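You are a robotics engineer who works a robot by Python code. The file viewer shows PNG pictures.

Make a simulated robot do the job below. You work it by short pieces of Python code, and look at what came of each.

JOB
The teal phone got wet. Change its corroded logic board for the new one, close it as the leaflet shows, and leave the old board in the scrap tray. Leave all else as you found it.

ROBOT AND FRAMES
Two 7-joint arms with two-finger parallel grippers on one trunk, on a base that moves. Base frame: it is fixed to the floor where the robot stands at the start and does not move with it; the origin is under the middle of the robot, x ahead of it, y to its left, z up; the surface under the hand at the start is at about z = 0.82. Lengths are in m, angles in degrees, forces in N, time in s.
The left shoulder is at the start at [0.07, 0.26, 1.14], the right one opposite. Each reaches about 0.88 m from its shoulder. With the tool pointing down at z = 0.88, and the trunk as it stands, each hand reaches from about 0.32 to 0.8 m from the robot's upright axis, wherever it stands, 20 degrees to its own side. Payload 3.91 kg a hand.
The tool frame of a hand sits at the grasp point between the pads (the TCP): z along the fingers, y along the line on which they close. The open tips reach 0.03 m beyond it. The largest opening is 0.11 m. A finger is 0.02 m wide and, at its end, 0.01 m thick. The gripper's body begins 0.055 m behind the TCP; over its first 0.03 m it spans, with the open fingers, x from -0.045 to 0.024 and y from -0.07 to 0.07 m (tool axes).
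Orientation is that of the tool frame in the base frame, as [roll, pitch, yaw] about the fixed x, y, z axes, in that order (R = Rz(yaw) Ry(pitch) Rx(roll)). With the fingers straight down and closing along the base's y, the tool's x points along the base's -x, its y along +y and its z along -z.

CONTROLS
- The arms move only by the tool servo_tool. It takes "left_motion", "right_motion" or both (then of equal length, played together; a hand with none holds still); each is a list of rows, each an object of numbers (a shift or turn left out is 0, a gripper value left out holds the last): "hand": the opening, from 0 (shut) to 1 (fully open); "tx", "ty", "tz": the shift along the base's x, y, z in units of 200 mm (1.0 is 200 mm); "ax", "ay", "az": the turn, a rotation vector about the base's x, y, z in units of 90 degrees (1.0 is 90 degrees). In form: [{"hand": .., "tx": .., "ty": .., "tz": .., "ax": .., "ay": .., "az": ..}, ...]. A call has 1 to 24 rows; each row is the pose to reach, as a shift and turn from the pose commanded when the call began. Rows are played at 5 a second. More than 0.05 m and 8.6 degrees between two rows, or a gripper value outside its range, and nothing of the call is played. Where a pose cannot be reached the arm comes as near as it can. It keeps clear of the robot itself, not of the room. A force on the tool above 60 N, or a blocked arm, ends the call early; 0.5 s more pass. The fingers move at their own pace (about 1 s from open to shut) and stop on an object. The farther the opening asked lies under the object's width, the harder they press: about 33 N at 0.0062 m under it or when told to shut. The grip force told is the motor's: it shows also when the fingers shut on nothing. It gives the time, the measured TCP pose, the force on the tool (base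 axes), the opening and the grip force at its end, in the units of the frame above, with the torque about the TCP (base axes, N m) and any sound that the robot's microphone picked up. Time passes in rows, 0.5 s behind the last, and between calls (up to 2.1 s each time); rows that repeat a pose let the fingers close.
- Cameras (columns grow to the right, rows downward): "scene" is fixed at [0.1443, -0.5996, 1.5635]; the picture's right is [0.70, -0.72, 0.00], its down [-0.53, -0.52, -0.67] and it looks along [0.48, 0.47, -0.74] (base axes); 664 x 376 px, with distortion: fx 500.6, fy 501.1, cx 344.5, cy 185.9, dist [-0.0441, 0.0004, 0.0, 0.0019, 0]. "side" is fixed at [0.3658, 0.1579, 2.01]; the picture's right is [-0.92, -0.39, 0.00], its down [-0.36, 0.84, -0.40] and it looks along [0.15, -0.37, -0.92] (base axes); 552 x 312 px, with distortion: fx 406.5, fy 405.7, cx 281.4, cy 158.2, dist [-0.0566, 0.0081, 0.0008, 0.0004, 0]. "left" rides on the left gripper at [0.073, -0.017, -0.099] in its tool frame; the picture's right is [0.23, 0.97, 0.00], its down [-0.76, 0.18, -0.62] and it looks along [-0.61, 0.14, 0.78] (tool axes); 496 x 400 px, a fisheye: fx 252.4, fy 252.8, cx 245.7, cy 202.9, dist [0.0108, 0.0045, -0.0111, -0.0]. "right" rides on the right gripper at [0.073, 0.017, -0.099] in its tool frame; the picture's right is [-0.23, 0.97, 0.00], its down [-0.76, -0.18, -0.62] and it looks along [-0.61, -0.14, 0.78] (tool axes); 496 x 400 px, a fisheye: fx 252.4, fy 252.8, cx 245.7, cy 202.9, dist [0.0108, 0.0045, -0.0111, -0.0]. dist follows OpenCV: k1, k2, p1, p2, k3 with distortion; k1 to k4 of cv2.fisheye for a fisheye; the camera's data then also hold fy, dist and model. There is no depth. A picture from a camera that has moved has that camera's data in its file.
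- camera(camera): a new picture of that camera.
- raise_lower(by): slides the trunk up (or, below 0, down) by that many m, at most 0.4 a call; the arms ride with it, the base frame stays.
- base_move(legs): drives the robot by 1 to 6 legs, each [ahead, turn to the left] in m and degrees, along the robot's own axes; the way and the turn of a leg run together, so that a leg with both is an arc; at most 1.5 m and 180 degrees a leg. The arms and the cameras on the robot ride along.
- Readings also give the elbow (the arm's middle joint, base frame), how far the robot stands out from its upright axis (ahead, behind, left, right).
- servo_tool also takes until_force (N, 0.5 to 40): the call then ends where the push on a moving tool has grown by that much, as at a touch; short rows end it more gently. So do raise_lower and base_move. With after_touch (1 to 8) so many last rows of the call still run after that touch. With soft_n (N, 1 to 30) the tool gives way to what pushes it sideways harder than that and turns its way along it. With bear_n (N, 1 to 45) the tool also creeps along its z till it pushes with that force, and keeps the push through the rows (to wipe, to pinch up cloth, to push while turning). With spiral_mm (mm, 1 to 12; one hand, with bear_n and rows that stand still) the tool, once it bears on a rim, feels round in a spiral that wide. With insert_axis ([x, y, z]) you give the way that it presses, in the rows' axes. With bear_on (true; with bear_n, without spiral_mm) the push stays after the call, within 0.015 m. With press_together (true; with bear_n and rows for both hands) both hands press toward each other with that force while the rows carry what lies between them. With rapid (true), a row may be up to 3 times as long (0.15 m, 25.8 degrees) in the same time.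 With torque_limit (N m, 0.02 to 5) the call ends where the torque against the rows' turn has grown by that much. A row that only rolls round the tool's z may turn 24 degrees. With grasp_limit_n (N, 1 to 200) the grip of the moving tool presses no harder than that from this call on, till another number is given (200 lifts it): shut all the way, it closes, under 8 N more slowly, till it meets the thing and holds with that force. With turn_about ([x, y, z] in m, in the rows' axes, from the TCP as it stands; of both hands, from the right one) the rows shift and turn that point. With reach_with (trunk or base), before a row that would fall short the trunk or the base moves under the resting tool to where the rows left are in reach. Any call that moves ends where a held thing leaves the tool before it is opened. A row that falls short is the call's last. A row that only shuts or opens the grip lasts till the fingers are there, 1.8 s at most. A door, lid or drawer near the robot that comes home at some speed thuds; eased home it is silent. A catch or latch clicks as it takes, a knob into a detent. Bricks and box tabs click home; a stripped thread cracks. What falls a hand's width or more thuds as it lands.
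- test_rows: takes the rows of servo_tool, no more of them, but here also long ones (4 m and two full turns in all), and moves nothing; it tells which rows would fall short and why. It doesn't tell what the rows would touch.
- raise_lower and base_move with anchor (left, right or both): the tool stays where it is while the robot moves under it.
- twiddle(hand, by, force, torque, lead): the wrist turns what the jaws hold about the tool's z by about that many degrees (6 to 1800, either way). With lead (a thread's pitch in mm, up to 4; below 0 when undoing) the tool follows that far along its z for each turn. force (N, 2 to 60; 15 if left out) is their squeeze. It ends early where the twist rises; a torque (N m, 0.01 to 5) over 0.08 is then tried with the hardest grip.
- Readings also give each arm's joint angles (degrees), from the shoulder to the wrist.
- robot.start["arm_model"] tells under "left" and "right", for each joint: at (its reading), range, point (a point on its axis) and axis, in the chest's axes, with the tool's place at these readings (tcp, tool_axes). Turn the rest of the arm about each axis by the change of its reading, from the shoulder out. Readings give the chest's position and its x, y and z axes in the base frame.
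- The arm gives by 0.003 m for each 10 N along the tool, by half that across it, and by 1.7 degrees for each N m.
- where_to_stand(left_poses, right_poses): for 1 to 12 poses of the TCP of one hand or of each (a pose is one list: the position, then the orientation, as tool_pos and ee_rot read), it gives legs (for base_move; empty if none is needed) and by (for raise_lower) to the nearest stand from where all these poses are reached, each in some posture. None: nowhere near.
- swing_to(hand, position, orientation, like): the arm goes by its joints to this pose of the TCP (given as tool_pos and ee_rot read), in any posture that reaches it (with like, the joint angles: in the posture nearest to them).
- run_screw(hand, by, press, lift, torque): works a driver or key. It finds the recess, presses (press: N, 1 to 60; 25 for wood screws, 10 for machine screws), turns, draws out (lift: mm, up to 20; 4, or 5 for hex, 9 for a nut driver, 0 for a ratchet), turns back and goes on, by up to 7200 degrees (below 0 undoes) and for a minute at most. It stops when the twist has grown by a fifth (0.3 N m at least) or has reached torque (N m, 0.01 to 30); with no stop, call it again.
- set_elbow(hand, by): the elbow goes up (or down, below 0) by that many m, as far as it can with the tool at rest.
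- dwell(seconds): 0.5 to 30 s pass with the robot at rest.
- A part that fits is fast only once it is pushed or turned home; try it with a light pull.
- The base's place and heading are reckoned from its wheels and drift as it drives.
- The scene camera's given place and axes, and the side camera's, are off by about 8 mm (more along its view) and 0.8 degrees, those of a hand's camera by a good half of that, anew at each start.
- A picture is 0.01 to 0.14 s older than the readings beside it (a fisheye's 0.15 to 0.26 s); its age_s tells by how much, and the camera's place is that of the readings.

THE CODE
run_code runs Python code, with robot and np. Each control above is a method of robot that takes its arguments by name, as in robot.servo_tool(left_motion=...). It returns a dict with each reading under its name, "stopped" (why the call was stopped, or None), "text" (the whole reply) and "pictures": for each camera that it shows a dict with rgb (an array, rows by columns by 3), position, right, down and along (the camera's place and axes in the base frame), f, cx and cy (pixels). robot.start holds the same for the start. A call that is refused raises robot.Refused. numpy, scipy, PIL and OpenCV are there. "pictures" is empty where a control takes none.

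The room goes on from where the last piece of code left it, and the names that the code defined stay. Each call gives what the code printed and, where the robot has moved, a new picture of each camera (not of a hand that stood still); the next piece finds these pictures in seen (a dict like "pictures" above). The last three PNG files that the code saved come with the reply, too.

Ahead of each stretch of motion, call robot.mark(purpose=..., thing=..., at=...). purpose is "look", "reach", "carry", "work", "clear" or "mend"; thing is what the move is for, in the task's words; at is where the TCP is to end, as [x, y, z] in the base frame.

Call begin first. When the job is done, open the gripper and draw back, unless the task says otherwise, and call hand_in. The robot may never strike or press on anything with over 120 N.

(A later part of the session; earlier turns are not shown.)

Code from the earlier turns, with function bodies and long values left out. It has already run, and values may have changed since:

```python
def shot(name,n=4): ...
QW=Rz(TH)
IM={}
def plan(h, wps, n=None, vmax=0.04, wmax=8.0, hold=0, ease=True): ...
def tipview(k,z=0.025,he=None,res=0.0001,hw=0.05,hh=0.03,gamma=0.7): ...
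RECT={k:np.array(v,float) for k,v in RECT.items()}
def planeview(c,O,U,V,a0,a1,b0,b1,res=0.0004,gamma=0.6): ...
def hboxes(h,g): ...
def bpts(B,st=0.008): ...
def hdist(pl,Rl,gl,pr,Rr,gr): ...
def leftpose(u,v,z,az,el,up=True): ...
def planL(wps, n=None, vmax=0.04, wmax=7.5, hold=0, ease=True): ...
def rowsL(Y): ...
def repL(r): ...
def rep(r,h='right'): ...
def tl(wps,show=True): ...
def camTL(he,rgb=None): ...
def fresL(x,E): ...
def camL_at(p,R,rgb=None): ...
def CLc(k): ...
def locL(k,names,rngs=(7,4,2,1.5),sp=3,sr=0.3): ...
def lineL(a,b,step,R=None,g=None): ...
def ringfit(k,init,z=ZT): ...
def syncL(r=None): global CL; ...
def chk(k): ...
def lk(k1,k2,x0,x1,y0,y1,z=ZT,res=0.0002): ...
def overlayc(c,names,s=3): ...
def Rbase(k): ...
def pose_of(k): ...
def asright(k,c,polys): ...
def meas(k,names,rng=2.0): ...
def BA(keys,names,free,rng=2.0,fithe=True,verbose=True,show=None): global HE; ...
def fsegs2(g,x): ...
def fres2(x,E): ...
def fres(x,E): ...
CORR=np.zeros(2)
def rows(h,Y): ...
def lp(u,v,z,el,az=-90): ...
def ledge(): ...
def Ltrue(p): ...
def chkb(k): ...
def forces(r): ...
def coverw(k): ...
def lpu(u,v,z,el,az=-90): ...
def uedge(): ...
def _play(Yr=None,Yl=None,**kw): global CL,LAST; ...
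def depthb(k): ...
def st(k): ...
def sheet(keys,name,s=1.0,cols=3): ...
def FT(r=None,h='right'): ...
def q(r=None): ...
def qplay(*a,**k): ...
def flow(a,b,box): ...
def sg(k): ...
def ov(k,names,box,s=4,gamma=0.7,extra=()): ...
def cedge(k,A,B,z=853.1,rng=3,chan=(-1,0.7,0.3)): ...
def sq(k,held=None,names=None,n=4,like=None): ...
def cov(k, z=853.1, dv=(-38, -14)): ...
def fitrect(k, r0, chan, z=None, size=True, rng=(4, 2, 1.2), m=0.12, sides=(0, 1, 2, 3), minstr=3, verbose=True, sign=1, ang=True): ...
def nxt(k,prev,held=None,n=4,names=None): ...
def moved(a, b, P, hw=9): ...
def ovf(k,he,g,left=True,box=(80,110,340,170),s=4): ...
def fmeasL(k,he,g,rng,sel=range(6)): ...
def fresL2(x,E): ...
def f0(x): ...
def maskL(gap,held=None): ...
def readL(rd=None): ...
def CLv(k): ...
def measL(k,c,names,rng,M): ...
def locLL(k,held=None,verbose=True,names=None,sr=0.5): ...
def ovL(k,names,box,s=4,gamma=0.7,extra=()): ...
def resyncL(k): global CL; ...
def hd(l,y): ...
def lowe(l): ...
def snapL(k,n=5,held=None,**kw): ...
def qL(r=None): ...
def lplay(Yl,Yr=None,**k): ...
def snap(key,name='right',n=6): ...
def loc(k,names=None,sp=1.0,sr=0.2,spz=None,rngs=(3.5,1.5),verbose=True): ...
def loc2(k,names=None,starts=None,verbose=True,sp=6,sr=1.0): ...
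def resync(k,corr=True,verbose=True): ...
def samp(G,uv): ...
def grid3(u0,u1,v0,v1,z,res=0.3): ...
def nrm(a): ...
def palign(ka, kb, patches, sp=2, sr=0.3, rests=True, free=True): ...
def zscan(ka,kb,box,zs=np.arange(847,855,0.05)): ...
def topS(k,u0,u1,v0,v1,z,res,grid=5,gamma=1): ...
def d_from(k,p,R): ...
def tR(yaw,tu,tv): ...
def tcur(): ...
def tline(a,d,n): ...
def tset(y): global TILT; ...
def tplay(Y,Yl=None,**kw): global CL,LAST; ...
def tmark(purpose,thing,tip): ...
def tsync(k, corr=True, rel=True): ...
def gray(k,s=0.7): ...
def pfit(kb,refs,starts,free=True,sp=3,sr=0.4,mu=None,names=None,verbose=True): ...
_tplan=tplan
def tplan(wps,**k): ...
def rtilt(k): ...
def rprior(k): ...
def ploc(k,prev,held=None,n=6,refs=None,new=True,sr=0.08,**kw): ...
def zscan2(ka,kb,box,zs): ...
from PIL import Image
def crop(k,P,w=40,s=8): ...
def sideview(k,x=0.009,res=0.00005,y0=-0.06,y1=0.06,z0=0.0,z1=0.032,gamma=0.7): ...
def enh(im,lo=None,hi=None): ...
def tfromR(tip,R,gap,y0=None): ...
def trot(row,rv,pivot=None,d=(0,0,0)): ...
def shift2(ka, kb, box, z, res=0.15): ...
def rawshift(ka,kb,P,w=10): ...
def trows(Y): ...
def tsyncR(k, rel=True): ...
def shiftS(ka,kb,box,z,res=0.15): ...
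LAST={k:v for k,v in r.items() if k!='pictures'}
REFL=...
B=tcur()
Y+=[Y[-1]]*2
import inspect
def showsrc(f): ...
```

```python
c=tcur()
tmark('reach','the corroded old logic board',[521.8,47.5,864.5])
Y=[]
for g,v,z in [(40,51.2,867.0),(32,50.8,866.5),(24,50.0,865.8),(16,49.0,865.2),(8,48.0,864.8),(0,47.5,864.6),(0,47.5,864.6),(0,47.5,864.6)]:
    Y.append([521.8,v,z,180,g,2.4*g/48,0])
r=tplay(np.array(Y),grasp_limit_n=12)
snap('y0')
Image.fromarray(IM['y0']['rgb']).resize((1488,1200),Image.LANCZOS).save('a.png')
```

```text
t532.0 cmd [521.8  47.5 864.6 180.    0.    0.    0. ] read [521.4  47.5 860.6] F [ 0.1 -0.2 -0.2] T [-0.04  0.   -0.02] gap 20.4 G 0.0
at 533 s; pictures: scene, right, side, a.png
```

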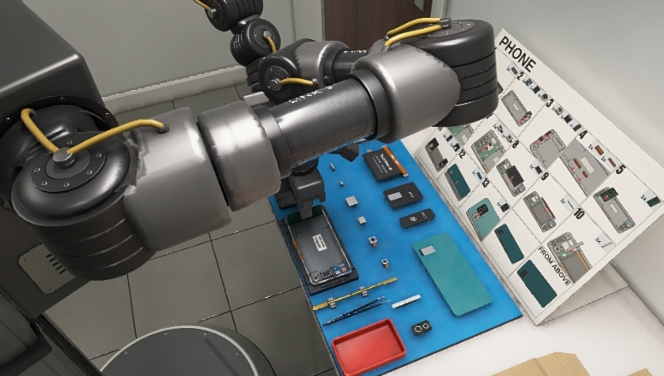

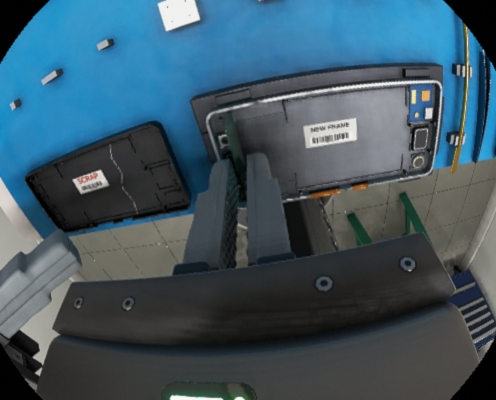

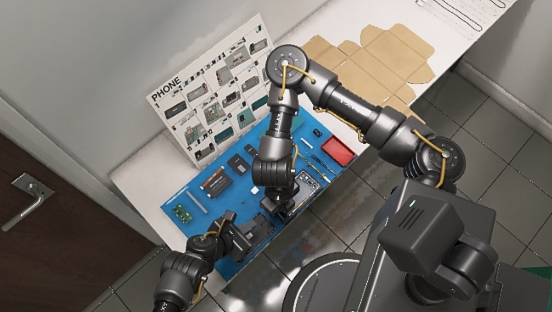

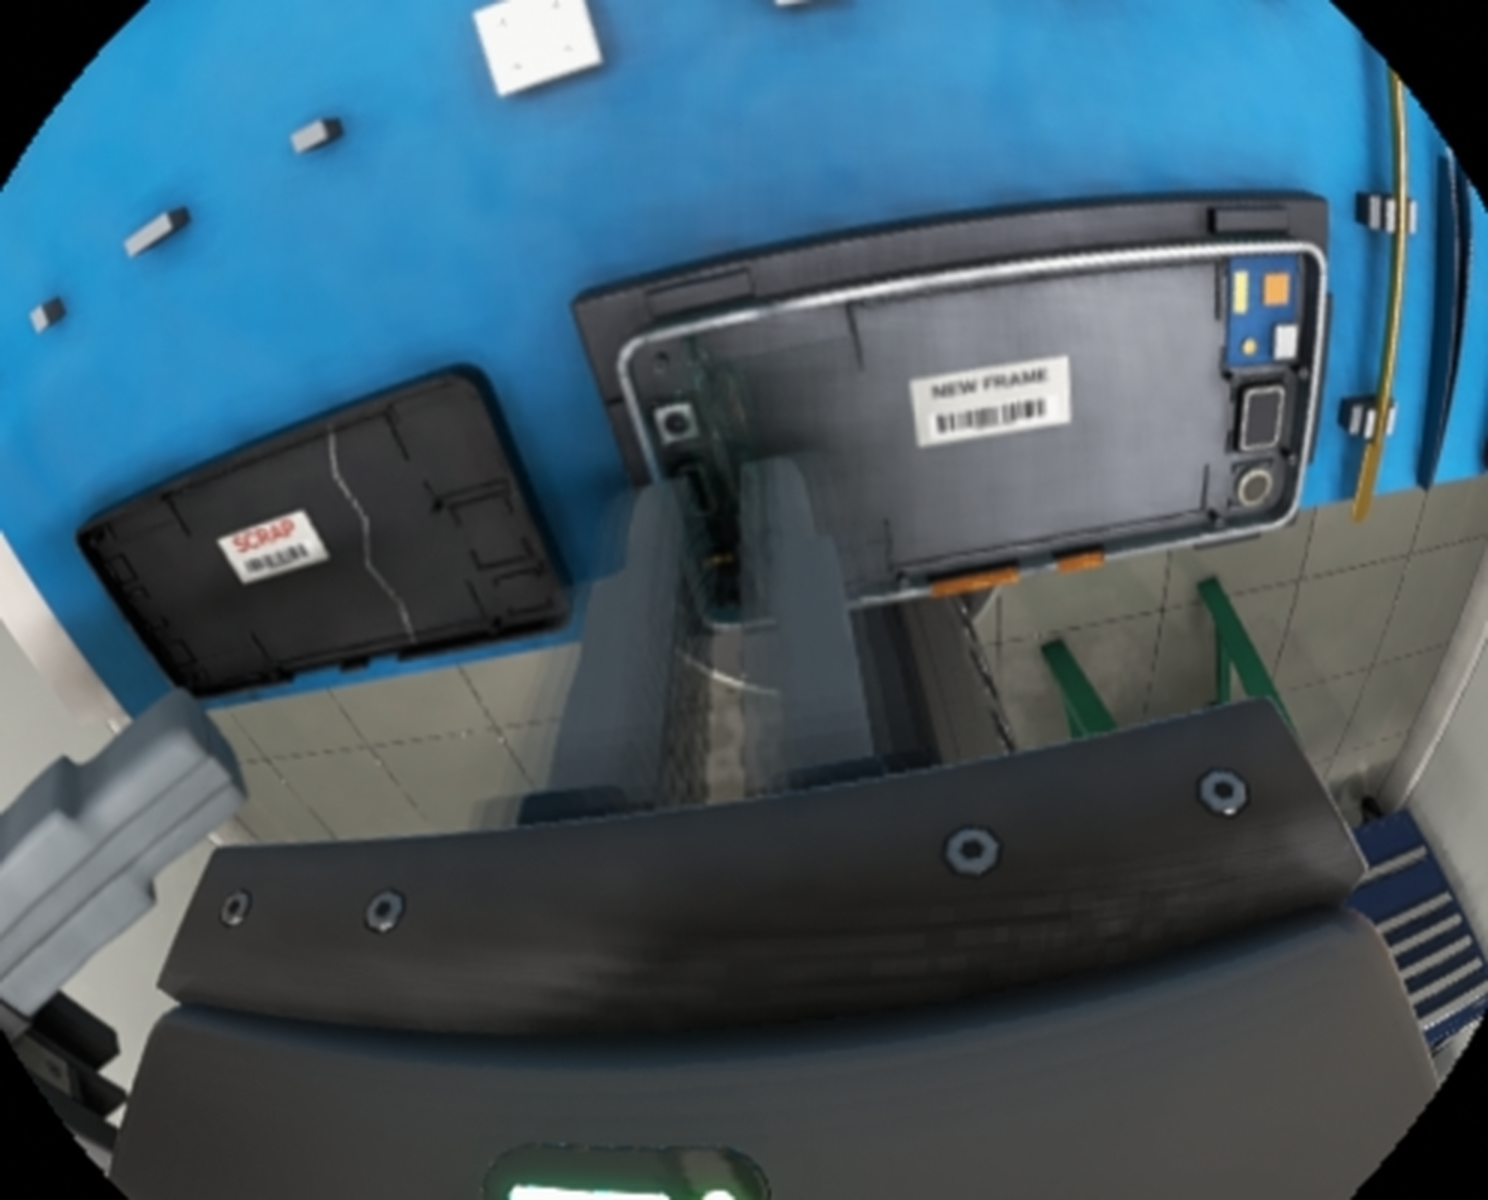

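```python
r=robot.camera(camera='right')
print({k:v for k,v in r.items() if k not in('pictures','text')})
snap('y0')
Image.fromarray(IM['y0']['rgb']).resize((1488,1200),Image.LANCZOS).save('a.png')
```

```text
{'stopped': None, 'taken': ''}
at 533 s; pictures: a.png
```

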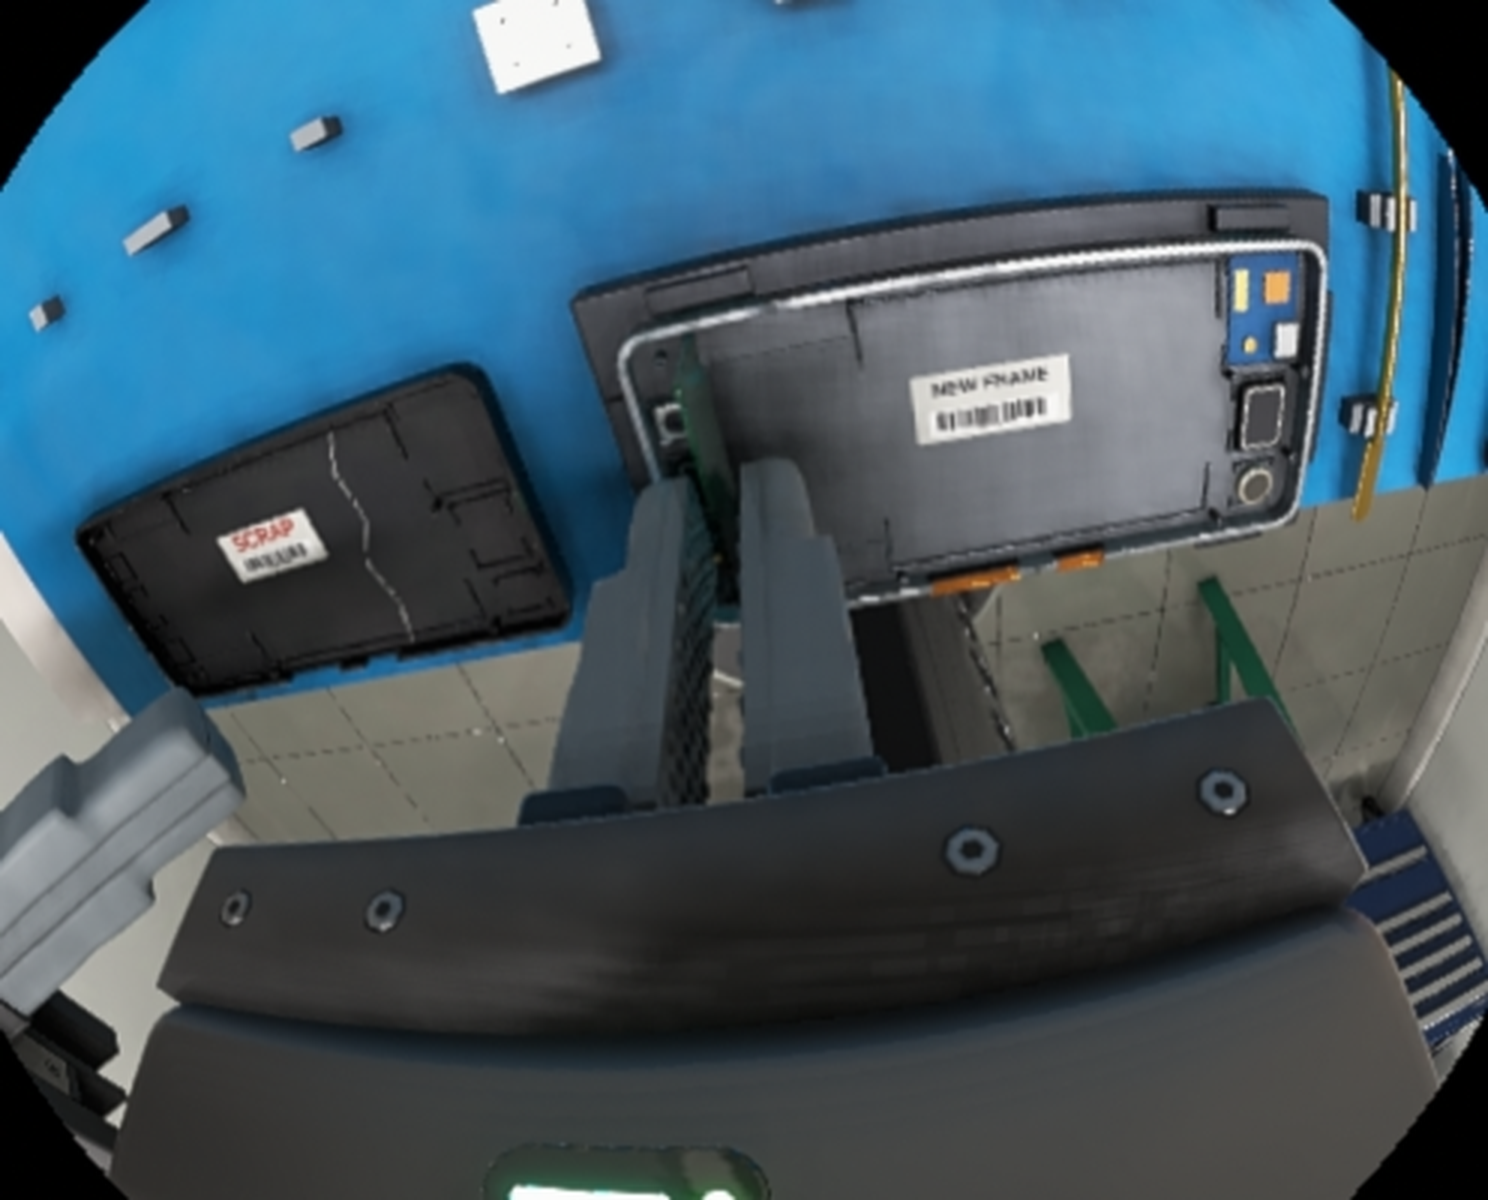

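```python
c=tcur()
r=tplay(np.array([c,c]),grasp_limit_n=12)
print(r['text'][:600])
snap('y0')
Image.fromarray(IM['y0']['rgb'][60:300,120:400]).resize((1400,1200),Image.LANCZOS).save('a.png')
```

```text
t533.5 cmd [521.8  47.5 864.6 180.    0.    0.    0. ] read [521.1  47.2 860.9] F [ 0.6 -0.4  0.4] T [-0.04  0.01 -0.02] gap 0.0 G 33.1 
time_s: 533.5
left_tool_pos: [0.5481, -0.0506, 0.9269]
left_ee_rot: [-179.4, -45.9, -113.2]
left_wrist_force: [-0.3, -0.3, 0.6]
left_mean force: [-0.03, 0.06, 0.04]
left_ft_torque: [0.02, 0.02, 0.04]
left_finger_gap: 0.0004
left_gripper_force: 24.6
left_joint angles: [90.5, 15.3, -116.8, 102.1, -22.0, 15.1, -113.4]
left_elbow: [0.5637, 0.3338, 1.2207]
right_tool_pos: [0.4979, -0.1574, 0.8854]
right_ee_rot: [179.9, -0.8, -22.8]
right_wrist_force: [-0.2, 0.1, 0.6]
right_mean force: [0.36, -0.57, 0.45]
right_ft_torque: [-0.03, 0.02, -0.02]
right_finger_gap: 0.0
right_gripper_force: 33.1
right_joi
at 534 s; pictures: scene, side, a.png
```

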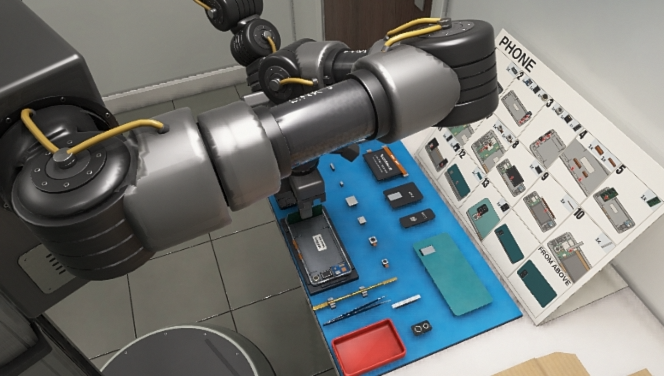

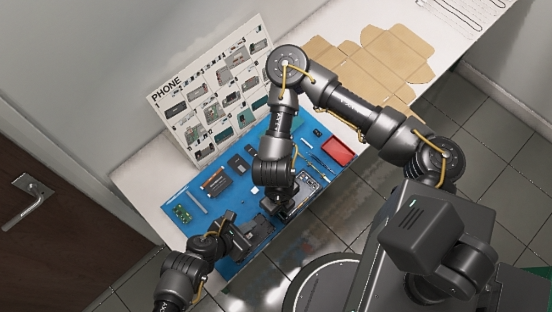

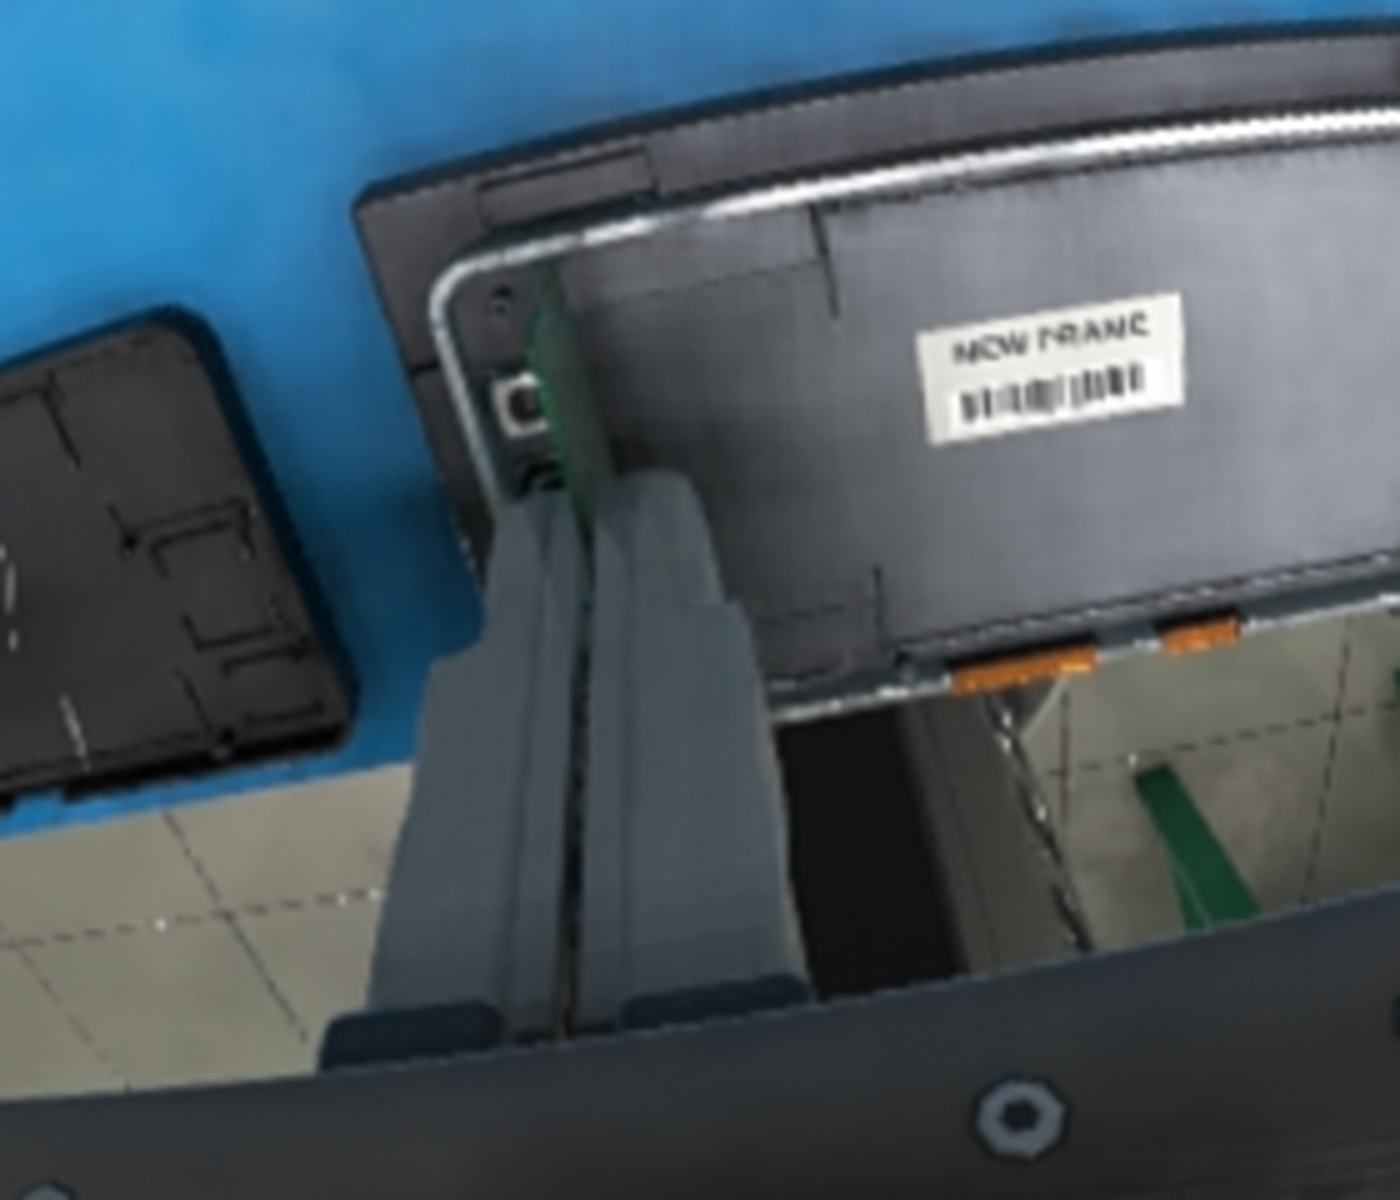

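```python
for k in IM:
    if 'cmd' in IM[k]:
        c=IM[k]['cmd']
        if c[1]<-0.06: print(k,np.round(c,3))
print(RECT.keys())
for k in RECT:
    print(k,np.round(RECT[k],4))
```

```text
Traceback (most recent call last):
  File "code342", line 4, in <module>
    if c[1]<-0.06: print(k,np.round(c,3))
       ~^^^
TypeError: 'NoneType' object is not subscriptable
at 534 s; pictures: none, as the robot has not moved
```

```python
for k in IM:
    c=IM[k].get('cmd')
    if c is not None and c[1]<-0.10: print(k,np.round(c,3))
for k in RECT:
    print(k,np.round(RECT[k],4))
```

```text
R_cover [ 712.0777 -148.76     55.1229  126.9008  840.9845   -0.0214]
R_low [712.4454 -24.3492  55.2743  15.4382 840.9845  -0.0214]
R_up [712.6476  35.2755  55.2645  33.5169 840.9845  -0.0214]
R_batt [713.0352 124.9932  43.3555  59.4161 840.9845  -0.0214]
R_flex [712.4585 209.9446  93.5376   7.1483 840.9845  -0.0214]
s4 [616.2629  60.3581  13.5459  13.6496 840.9845  -0.0214]
s3 [616.1381  10.5089   8.5688   9.5317 840.9845  -0.0214]
s2 [615.9466 -39.2281   8.501    8.4404 840.9845  -0.0214]
s1 [615.8789 -88.9186   6.4728   6.3518 840.9845  -0.0214]
R_brk [ 615.6299 -168.4046   34.3267    3.9962  840.9845   -0.0214]
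R_glass [ 615.7027 -218.0773   22.8489   11.1949  840.9845   -0.0214]
t3 [616.4616 159.8893   3.8959  15.0802 840.9845  -0.0214]
back [520.5218 -14.0766  71.9308 151.451  852.4919   0.0157]
glass [503.5882  38.3296  30.5405  18.1995 853.9963   0.1283]
at 534 s; pictures: none, as the robot has not moved
```

```python
out=[]
for k in IM:
    c=IM[k].get('cmd')
    if c is not None and not k.startswith('l'):
        p=QW.T@np.array(IM[k]['position']) 
        if p[1]<-0.06: out.append((k,np.round(p*1000).astype(int).tolist()))
print(out)
```

```text
[]
at 534 s; pictures: none, as the robot has not moved
```

```python
out=[]
for k in IM:
    c=IM[k].get('cmd')
    if c is not None and not k.startswith('l'):
        out.append((k,np.round(np.array(c[:3])*1000).astype(int).tolist(),int(round(c[3]))))
print(out)
```

```text
Traceback (most recent call last):
  File "code345", line 5, in <module>
    out.append((k,np.round(np.array(c[:3])*1000).astype(int).tolist(),int(round(c[3]))))
                           ~~~~~~~~^^^^^^^
ValueError: setting an array element with a sequence. The requested array has an inhomogeneous shape after 1 dimensions. The detected shape was (3,) + inhomogeneous part.
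at 534 s; pictures: none, as the robot has not moved
```

```python
out=[]
for k in IM:
    try:
        if k.startswith('l'): continue
        p=QW.T@np.array(IM[k]['position'],float)
        out.append((k,np.round(p*1000).astype(int).tolist()))
    except Exception as e: pass
print([o for o in out if o[1][1]<-40])
print(len(out),QW, IM['x5']['cmd'], IM['x5']['position'])
```

```text
[('sc1', [528, -318, 1564]), ('tmp', [528, -318, 1564])]
280 [[ 0.92253809  0.38590604  0.        ]
 [-0.38590604  0.92253809 -0.        ]
 [-0.          0.          1.        ]] [array([0.5218    , 0.05023308, 0.89228508]), 180.0, 0.43636363636363634] [0.59250436 0.03029795 0.9903    ]
at 534 s; pictures: none, as the robot has not moved
```

```python
out=[]
for k in IM:
    try:
        if k.startswith('l'): continue
        p=np.array(IM[k]['position'],float)
        out.append((k,np.round(p*1000).astype(int).tolist()))
    except Exception as e: pass
print([o for o in out if o[1][1]<-60])
```

```text
[('sc1', [365, -497, 1564]), ('tmp', [365, -497, 1564]), ('b0', [505, -85, 980]), ('b1', [504, -86, 974]), ('b2', [506, -85, 976]), ('back_A', [505, -84, 976]), ('b3', [504, -117, 975]), ('b4', [506, -119, 972]), ('b5', [506, -119, 972]), ('b6', [506, -119, 973]), ('b7', [505, -119, 974]), ('b8', [505, -119, 974]), ('b9', [506, -118, 973]), ('b10', [506, -118, 974]), ('b11', [506, -120, 975]), ('b20', [505, -115, 978]), ('b21', [503, -119, 981]), ('b22', [505, -120, 975]), ('b23', [506, -116, 976]), ('b24', [505, -120, 974]), ('b25', [505, -120, 973]), ('b26', [505, -120, 973]), ('b27', [506, -120, 974]), ('b28', [506, -121, 975]), ('b29', [502, -123, 977]), ('b30', [502, -119, 979]), ('b31', [506, -121, 975]), ('b32', [506, -121, 975]), ('b33', [506, -121, 975]), ('b34', [505, -120, 975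]), ('b35', [505, -120, 974]), ('b36', [505, -120, 974]), ('b37', [505, -120, 974]), ('b38', [504, -120, 974]), ('b39', [505, -121, 976]), ('c0', [506, -121, 975]), ('c1', [505, -121, 978]), ('c2', [506, -121, 976]), ('c3', [507, -119, 975]), ('c4', [505, -120, 975]), ('c5', [507, -120, 976]), ('c6', [508, -120, 977]), ('c7', [507, -124, 977]), ('c8', [507, -122, 976]), ('j0', [603, -288, 975]), ('j1', [601, -293, 964]), ('j2', [601, -293, 965]), ('m0', [511, -91, 976]), ('m1', [509, -89, 976]), ('m2', [509, -89, 975]), ('m3', [508, -89, 976]), ('m4', [508, -93, 976]), ('m5', [509, -92, 977]), ('n1', [489, -88, 979]), ('n2', [490, -89, 975]), ('n3', [490, -89, 975]), ('n4', [490, -89, 975]), ('n5', [490, -88, 981]), ('n6', [695, -222, 972]), ('n7', [694, -222, 966]), ('n8', [695, -222, 964]), ('o1', [504, -74, 976]), ('o2', [503, -73, 973]), ('o3', [502, -72, 973]), ('o4', [502, -70, 973]), ('o5', [503, -69, 975]), ('o6', [502, -68, 974]), ('o7', [503, -67, 974]), ('o8', [503, -67, 974]), ('o9', [503, -68, 977]), ('o10', [515, -69, 974]), ('o11', [516, -69, 976]), ('o12', [515, -69, 979]), ('o13', [515, -70, 983]), ('p0', [515, -126, 978]), ('p1', [515, -127, 974]), ('p2', [516, -136, 975]), ('p3', [516, -136, 1010]), ('p4', [514, -126, 976]), ('p5', [515, -130, 972]), ('p6', [515, -133, 973]), ('p7', [592, -90, 978]), ('p8', [592, -82, 975]), ('p9', [515, -125, 977]), ('p10', [515, -133, 975]), ('p11', [503, -151, 977]), ('p12', [502, -129, 975]), ('p13', [515, -132, 974]), ('p14', [502, -150, 980]), ('p15', [501, -150, 980]), ('p16', [502, -150, 980]), ('p17', [502, -150, 980]), ('p18', [502, -151, 975]), ('p19', [502, -150, 975]), ('p20', [503, -148, 990]), ('p21', [693, -73, 982]), ('p22', [693, -70, 976]), ('p23', [695, -69, 975]), ('q0', [515, -66, 980]), ('q1', [520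, -70, 977]), ('q2', [521, -63, 974]), ('t13', [689, -107, 974]), ('t14', [691, -106, 968]), ('t15', [691, -105, 975]), ('u12', [520, -68, 974]), ('u13', [521, -61, 973]), ('u18', [688, -185, 968]), ('u19', [691, -186, 964]), ('u20', [691, -186, 964]), ('u21', [691, -187, 972]), ('x0', [511, -71, 973]), ('x1', [510, -67, 970]), ('x2', [510, -72, 966])]
at 534 s; pictures: none, as the robot has not moved
```

```python
ims=[]
for k in ['j0','p20','u18']:
    im=topS(k,470,600,-265,-170,846,0.2,grid=10)
    ims.append(np.array(im))
print([i.shape for i in ims])
Image.fromarray(np.hstack(ims)).save('a.png')
Image.fromarray(np.hstack([IM[k]['rgb'] for k in ['j0','p20','u18']])).save('b.png')
```

```text
[(650, 475, 3), (650, 475, 3), (650, 475, 3)]
at 534 s; pictures: a.png, b.png
```

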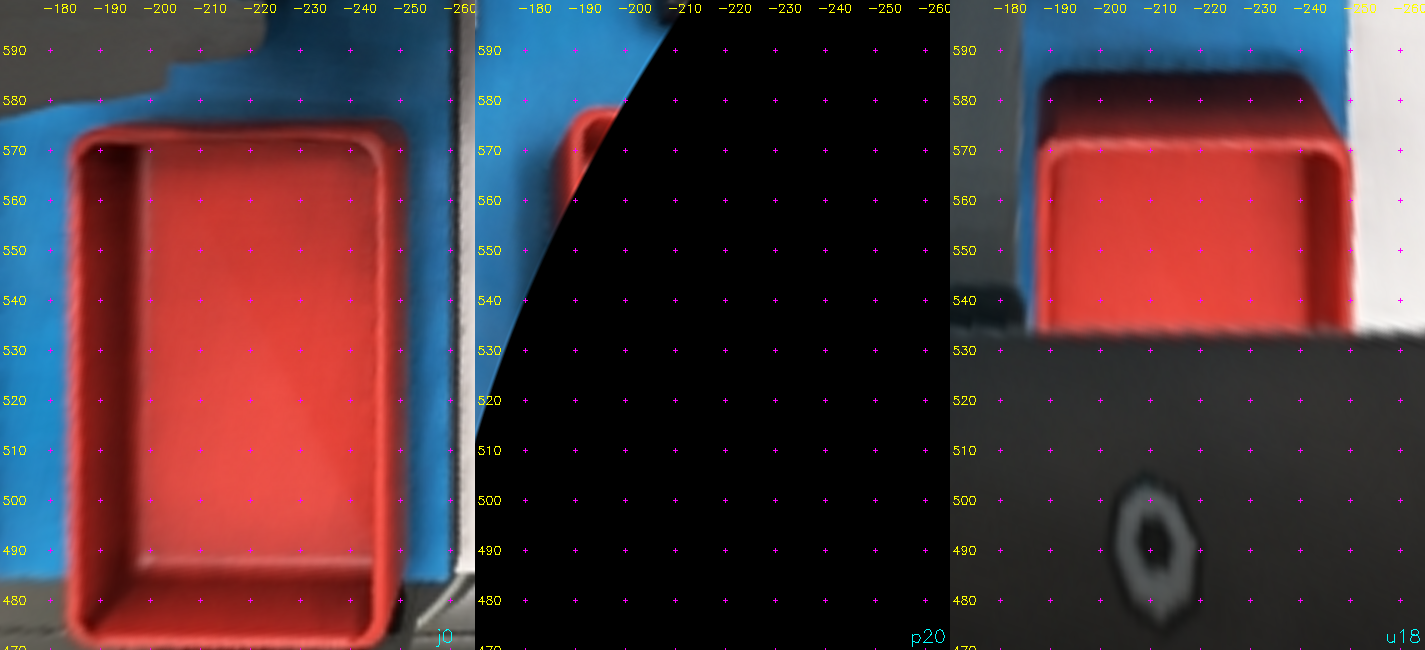

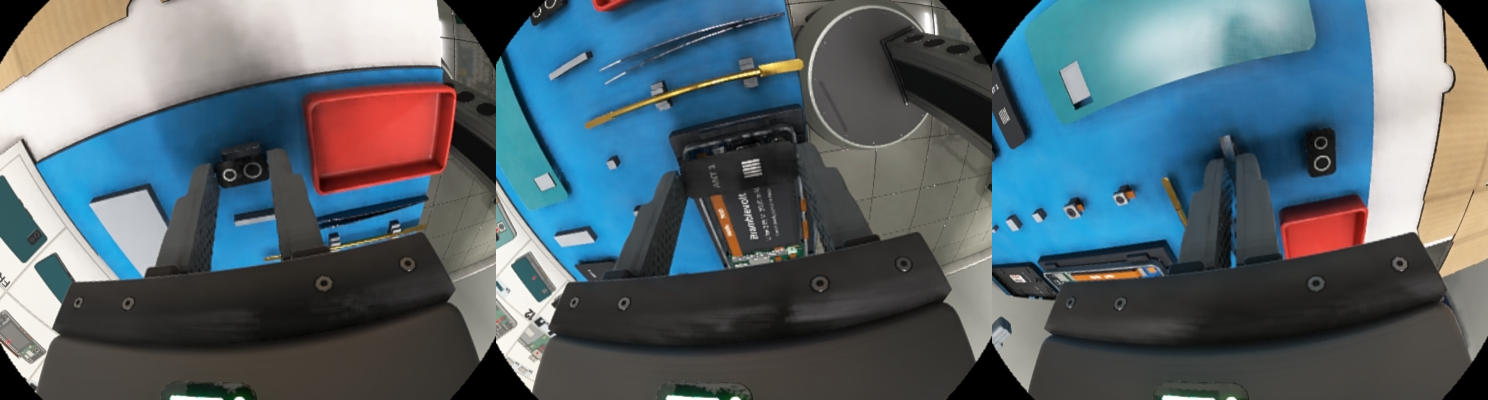

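```python
c=tcur()
W=[[521.8,46.5,880,180,0,0,0],[522,25,897,180,0,2,0],[525,-110,900,180,0,16,0],[527,-205,882,180,0,32,0],[527,-213,856,180,0,36,0]]
Y=tplan(W,vmax=0.16,hold=2)
print(len(Y)); print(np.round(Y,1))
t=robot.test_rows(right_motion=trows(Y[:24])); print(t['text'][:800])
print(LAST['right_joint angles'])
```

```text
2172
[[ 521.8   47.5  864.7 ...    0.     0.     0. ]
 [ 521.8   47.5  864.8 ...    0.     0.     0. ]
 [ 521.8   47.5  864.9 ...    0.     0.     0. ]
 ...
 [ 527.  -213.   856.  ...    0.    36.     0. ]
 [ 527.  -213.   856.  ...    0.    36.     0. ]
 [ 527.  -213.   856.  ...    0.    36.     0. ]]
every row is in reach
[92.7, 20.2, -113.9, 128.4, -70.6, -12.5, 38.4]
at 534 s; pictures: scene, side
```

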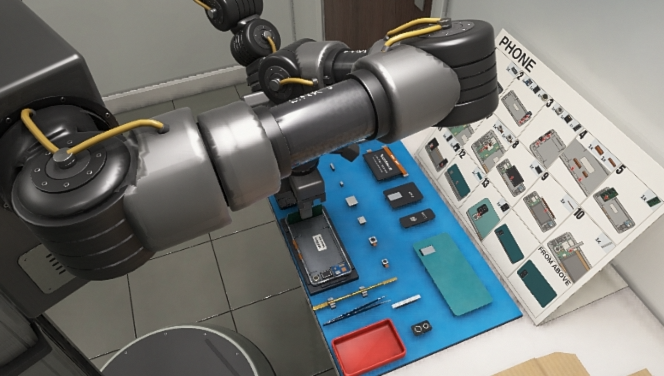

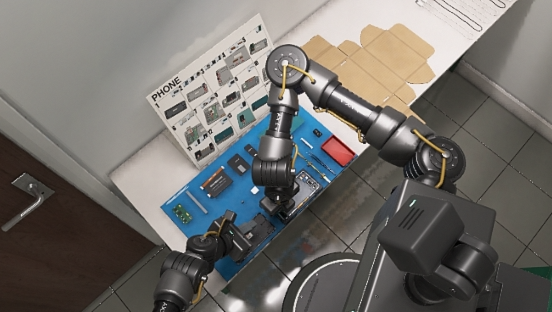

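```python
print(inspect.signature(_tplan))
Y=tplan(W,vmax=30,hold=2)
np.set_printoptions(suppress=True,linewidth=200)
print(len(Y)); print(np.round(Y,1))
t=robot.test_rows(right_motion=trows(Y[:24])); print(t['text'][:800])
```

```text
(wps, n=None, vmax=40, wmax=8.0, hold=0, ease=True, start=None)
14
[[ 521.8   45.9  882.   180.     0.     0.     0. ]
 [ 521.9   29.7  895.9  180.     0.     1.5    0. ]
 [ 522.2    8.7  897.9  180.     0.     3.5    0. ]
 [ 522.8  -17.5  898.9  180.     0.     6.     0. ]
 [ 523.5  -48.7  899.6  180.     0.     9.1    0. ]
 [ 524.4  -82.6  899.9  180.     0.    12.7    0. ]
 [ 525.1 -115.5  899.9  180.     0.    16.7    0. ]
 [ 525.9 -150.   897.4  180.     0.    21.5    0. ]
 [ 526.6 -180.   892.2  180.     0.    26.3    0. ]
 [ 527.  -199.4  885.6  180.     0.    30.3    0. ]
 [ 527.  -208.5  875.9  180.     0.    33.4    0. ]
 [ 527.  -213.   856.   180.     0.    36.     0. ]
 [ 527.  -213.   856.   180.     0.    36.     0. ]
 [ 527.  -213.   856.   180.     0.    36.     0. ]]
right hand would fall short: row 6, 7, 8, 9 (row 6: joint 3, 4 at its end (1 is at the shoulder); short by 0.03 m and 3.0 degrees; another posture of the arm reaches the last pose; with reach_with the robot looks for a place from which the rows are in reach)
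at 534 s; pictures: scene, side
```

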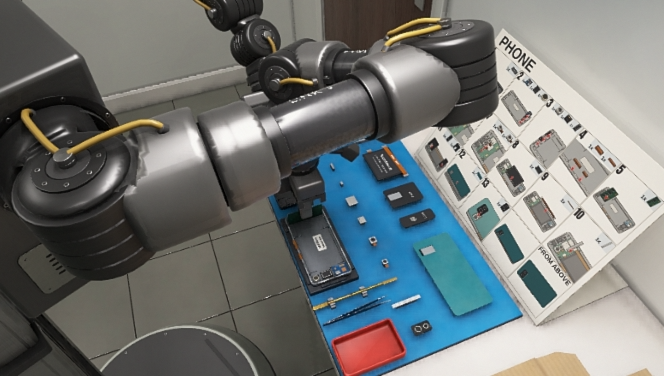

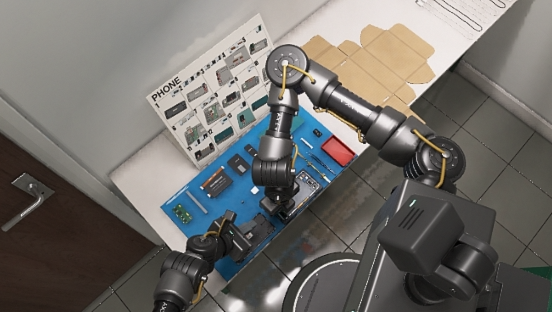

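```python
for um,tvm,tue in [(560,6,38),(580,8,38),(570,12,40),(600,5,38)]:
    W=[[521.8,47.0,878,180,0,0,0],[526,25,892,180,0,2,1],[um,-100,894,180,0,18,tvm],[541,-200,880,180,0,34,tvm*0.5],[533,-213,857,180,0,tue,0]]
    Y=tplan(W,vmax=28,hold=2)
    t=robot.test_rows(right_motion=trows(Y[:24])); print(um,tvm,len(Y),t['text'][:300])
```

```text
560 6 15 every row is in reach
580 8 15 every row is in reach
570 12 15 every row is in reach
600 5 16 every row is in reach
at 534 s; pictures: scene, side
```

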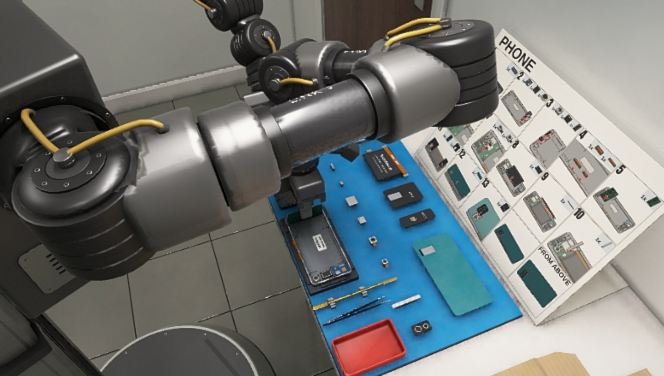

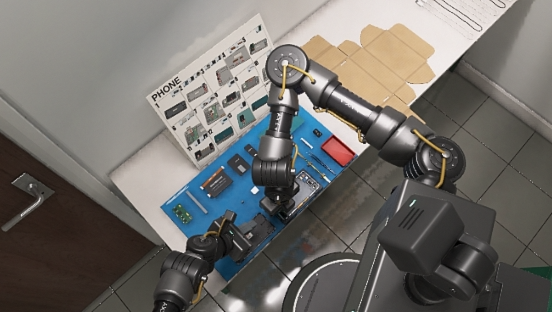

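```python
tmark('carry','the corroded old logic board to the scrap tray',[533,-213,850])
Y=np.array([[521.8,47.2,868,180,0,0,0],[521.8,46.5,875,180,0,0,0],[522,42,883,180,0,0,0],[522.5,30,888,180,0,0,0],[523,14,890,180,0,0,0],[523,6,890,180,0,0,0],[523,6,890,180,0,0,0]])
r=tplay(Y)
snap('y1')
Image.fromarray(IM['y1']['rgb']).resize((1488,1200),Image.LANCZOS).save('a.png')
```

```text
t535.4 cmd [523.   6. 890. 180.   0.   0.   0.] read [522.9   6.1 890.9] F [0.4 0.3 0.4] T [-0.01 -0.   -0.04] gap 0.0 G 32.4
at 535 s; pictures: scene, right, side, a.png
```

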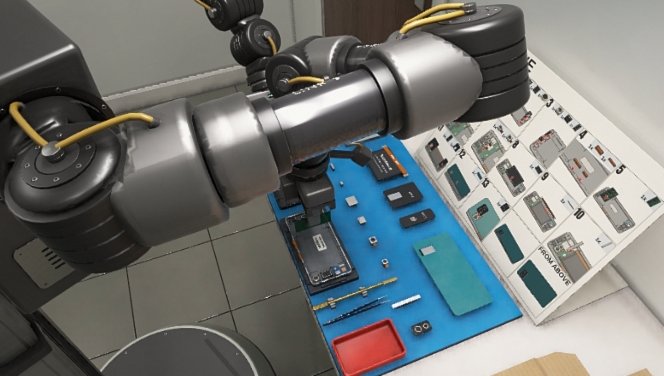

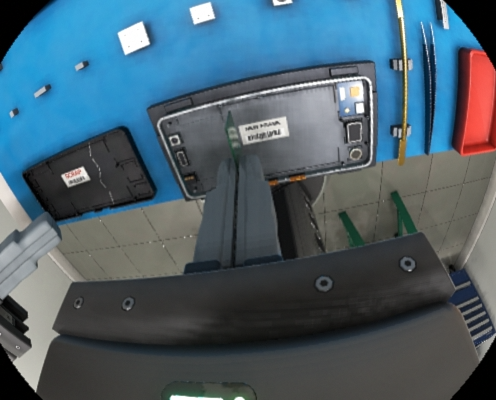

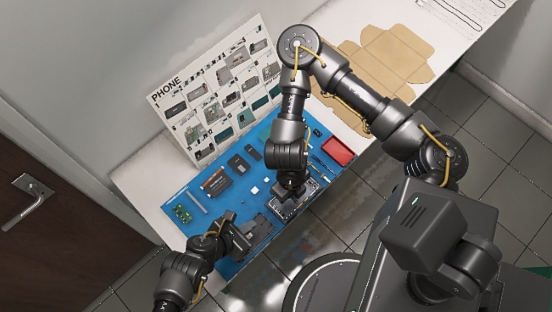

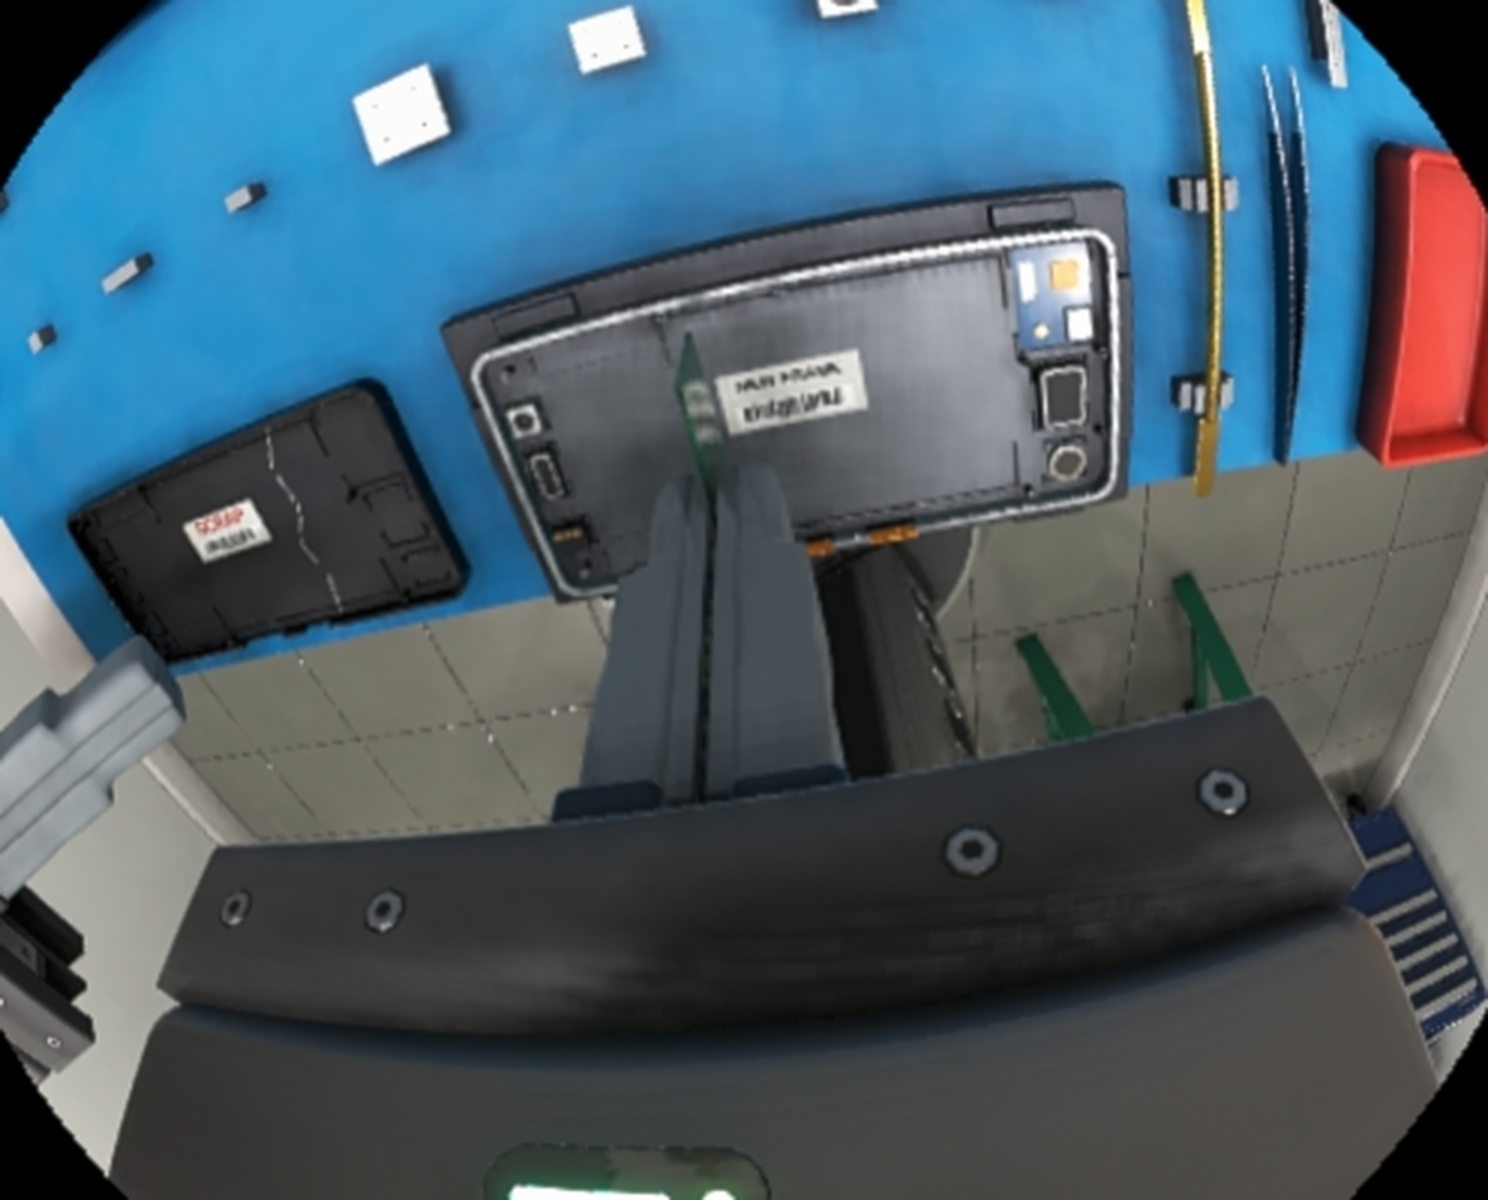

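```python
HOB=None
REFL2=[('x3',(529,553,-84,-66,848.2)),('x3',(507,523,-82,-69,850.1)),('x3',(491,501,-82,-71,850.3)),('x3',(532,542,48,58,849.9)),('x3',(513,529,48,58,849.9)),('x3',(604,627,47,71,842.4),1),('x3',(515,535,160,200,836),1)]
ploc('y1','x5',n=12,refs=REFL2)
a=enh(np.array(topS('y1',483,558,5,64,846.8,0.07,grid=5,gamma=0.6)))
Image.fromarray(a).save('a.png')
```

```text
y1 tip [522.92   6.35 890.16] rel [522.83   5.53] tilt [ 0.16 -0.31  0.12] rms 0.51 (14825) edges 13/16
at 535 s; pictures: a.png
```

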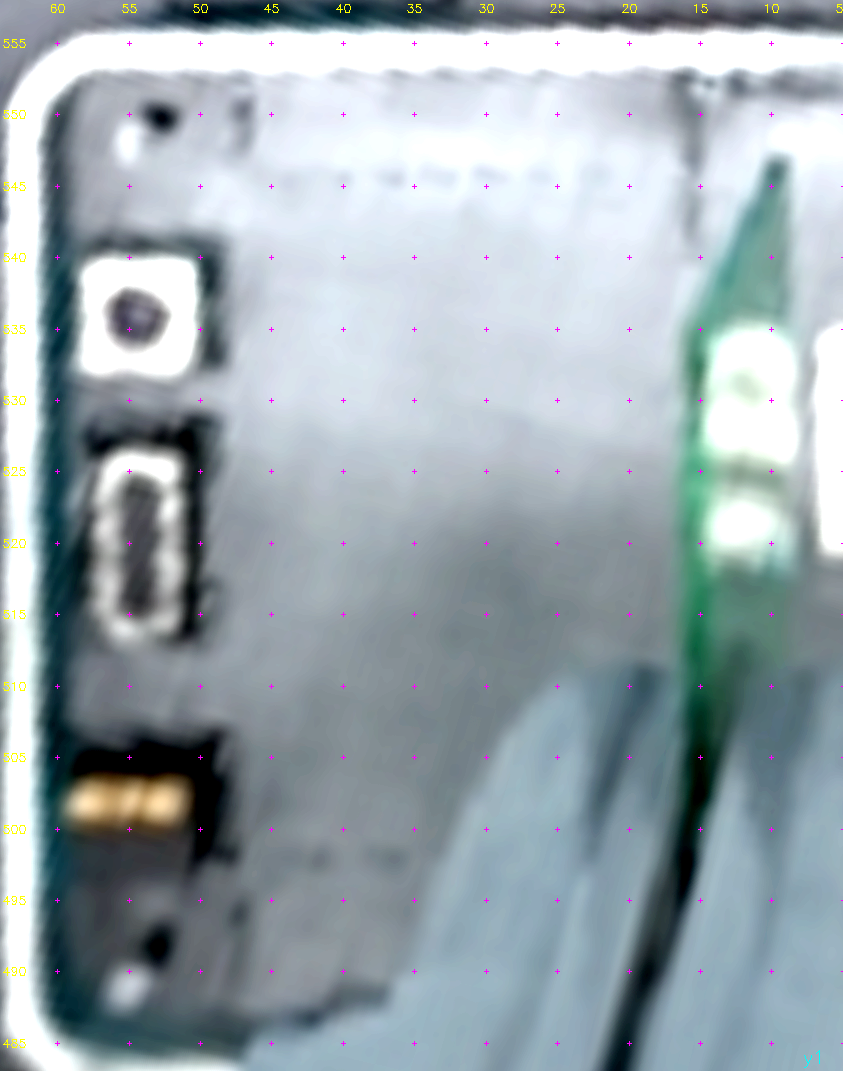

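```python
W=[[535,-30,892,180,0,6,3],[570,-110,893,180,0,20,8],[545,-198,880,180,0,34,4],[533,-213,862,180,0,38,0],[532,-214,856,180,0,38,0]]
Y=tplan(W,vmax=28,hold=2)
t=robot.test_rows(right_motion=trows(Y[:24])); print(len(Y),t['text'][:300])
if t['text'].startswith('every'):
    r=tplay(Y)
    snap('y2')
    Image.fromarray(IM['y2']['rgb']).resize((1488,1200),Image.LANCZOS).save('a.png')
```

```text
13 every row is in reach
t538.2 cmd [ 532. -214.  856.  180.    0.   38.    0.] read [ 529.9 -233.3  848.8] F [-0.3 -0.  -0.4] T [0.02 0.01 0.02] gap 0.0 G 32.8
at 538 s; pictures: scene, right, side, a.png
```

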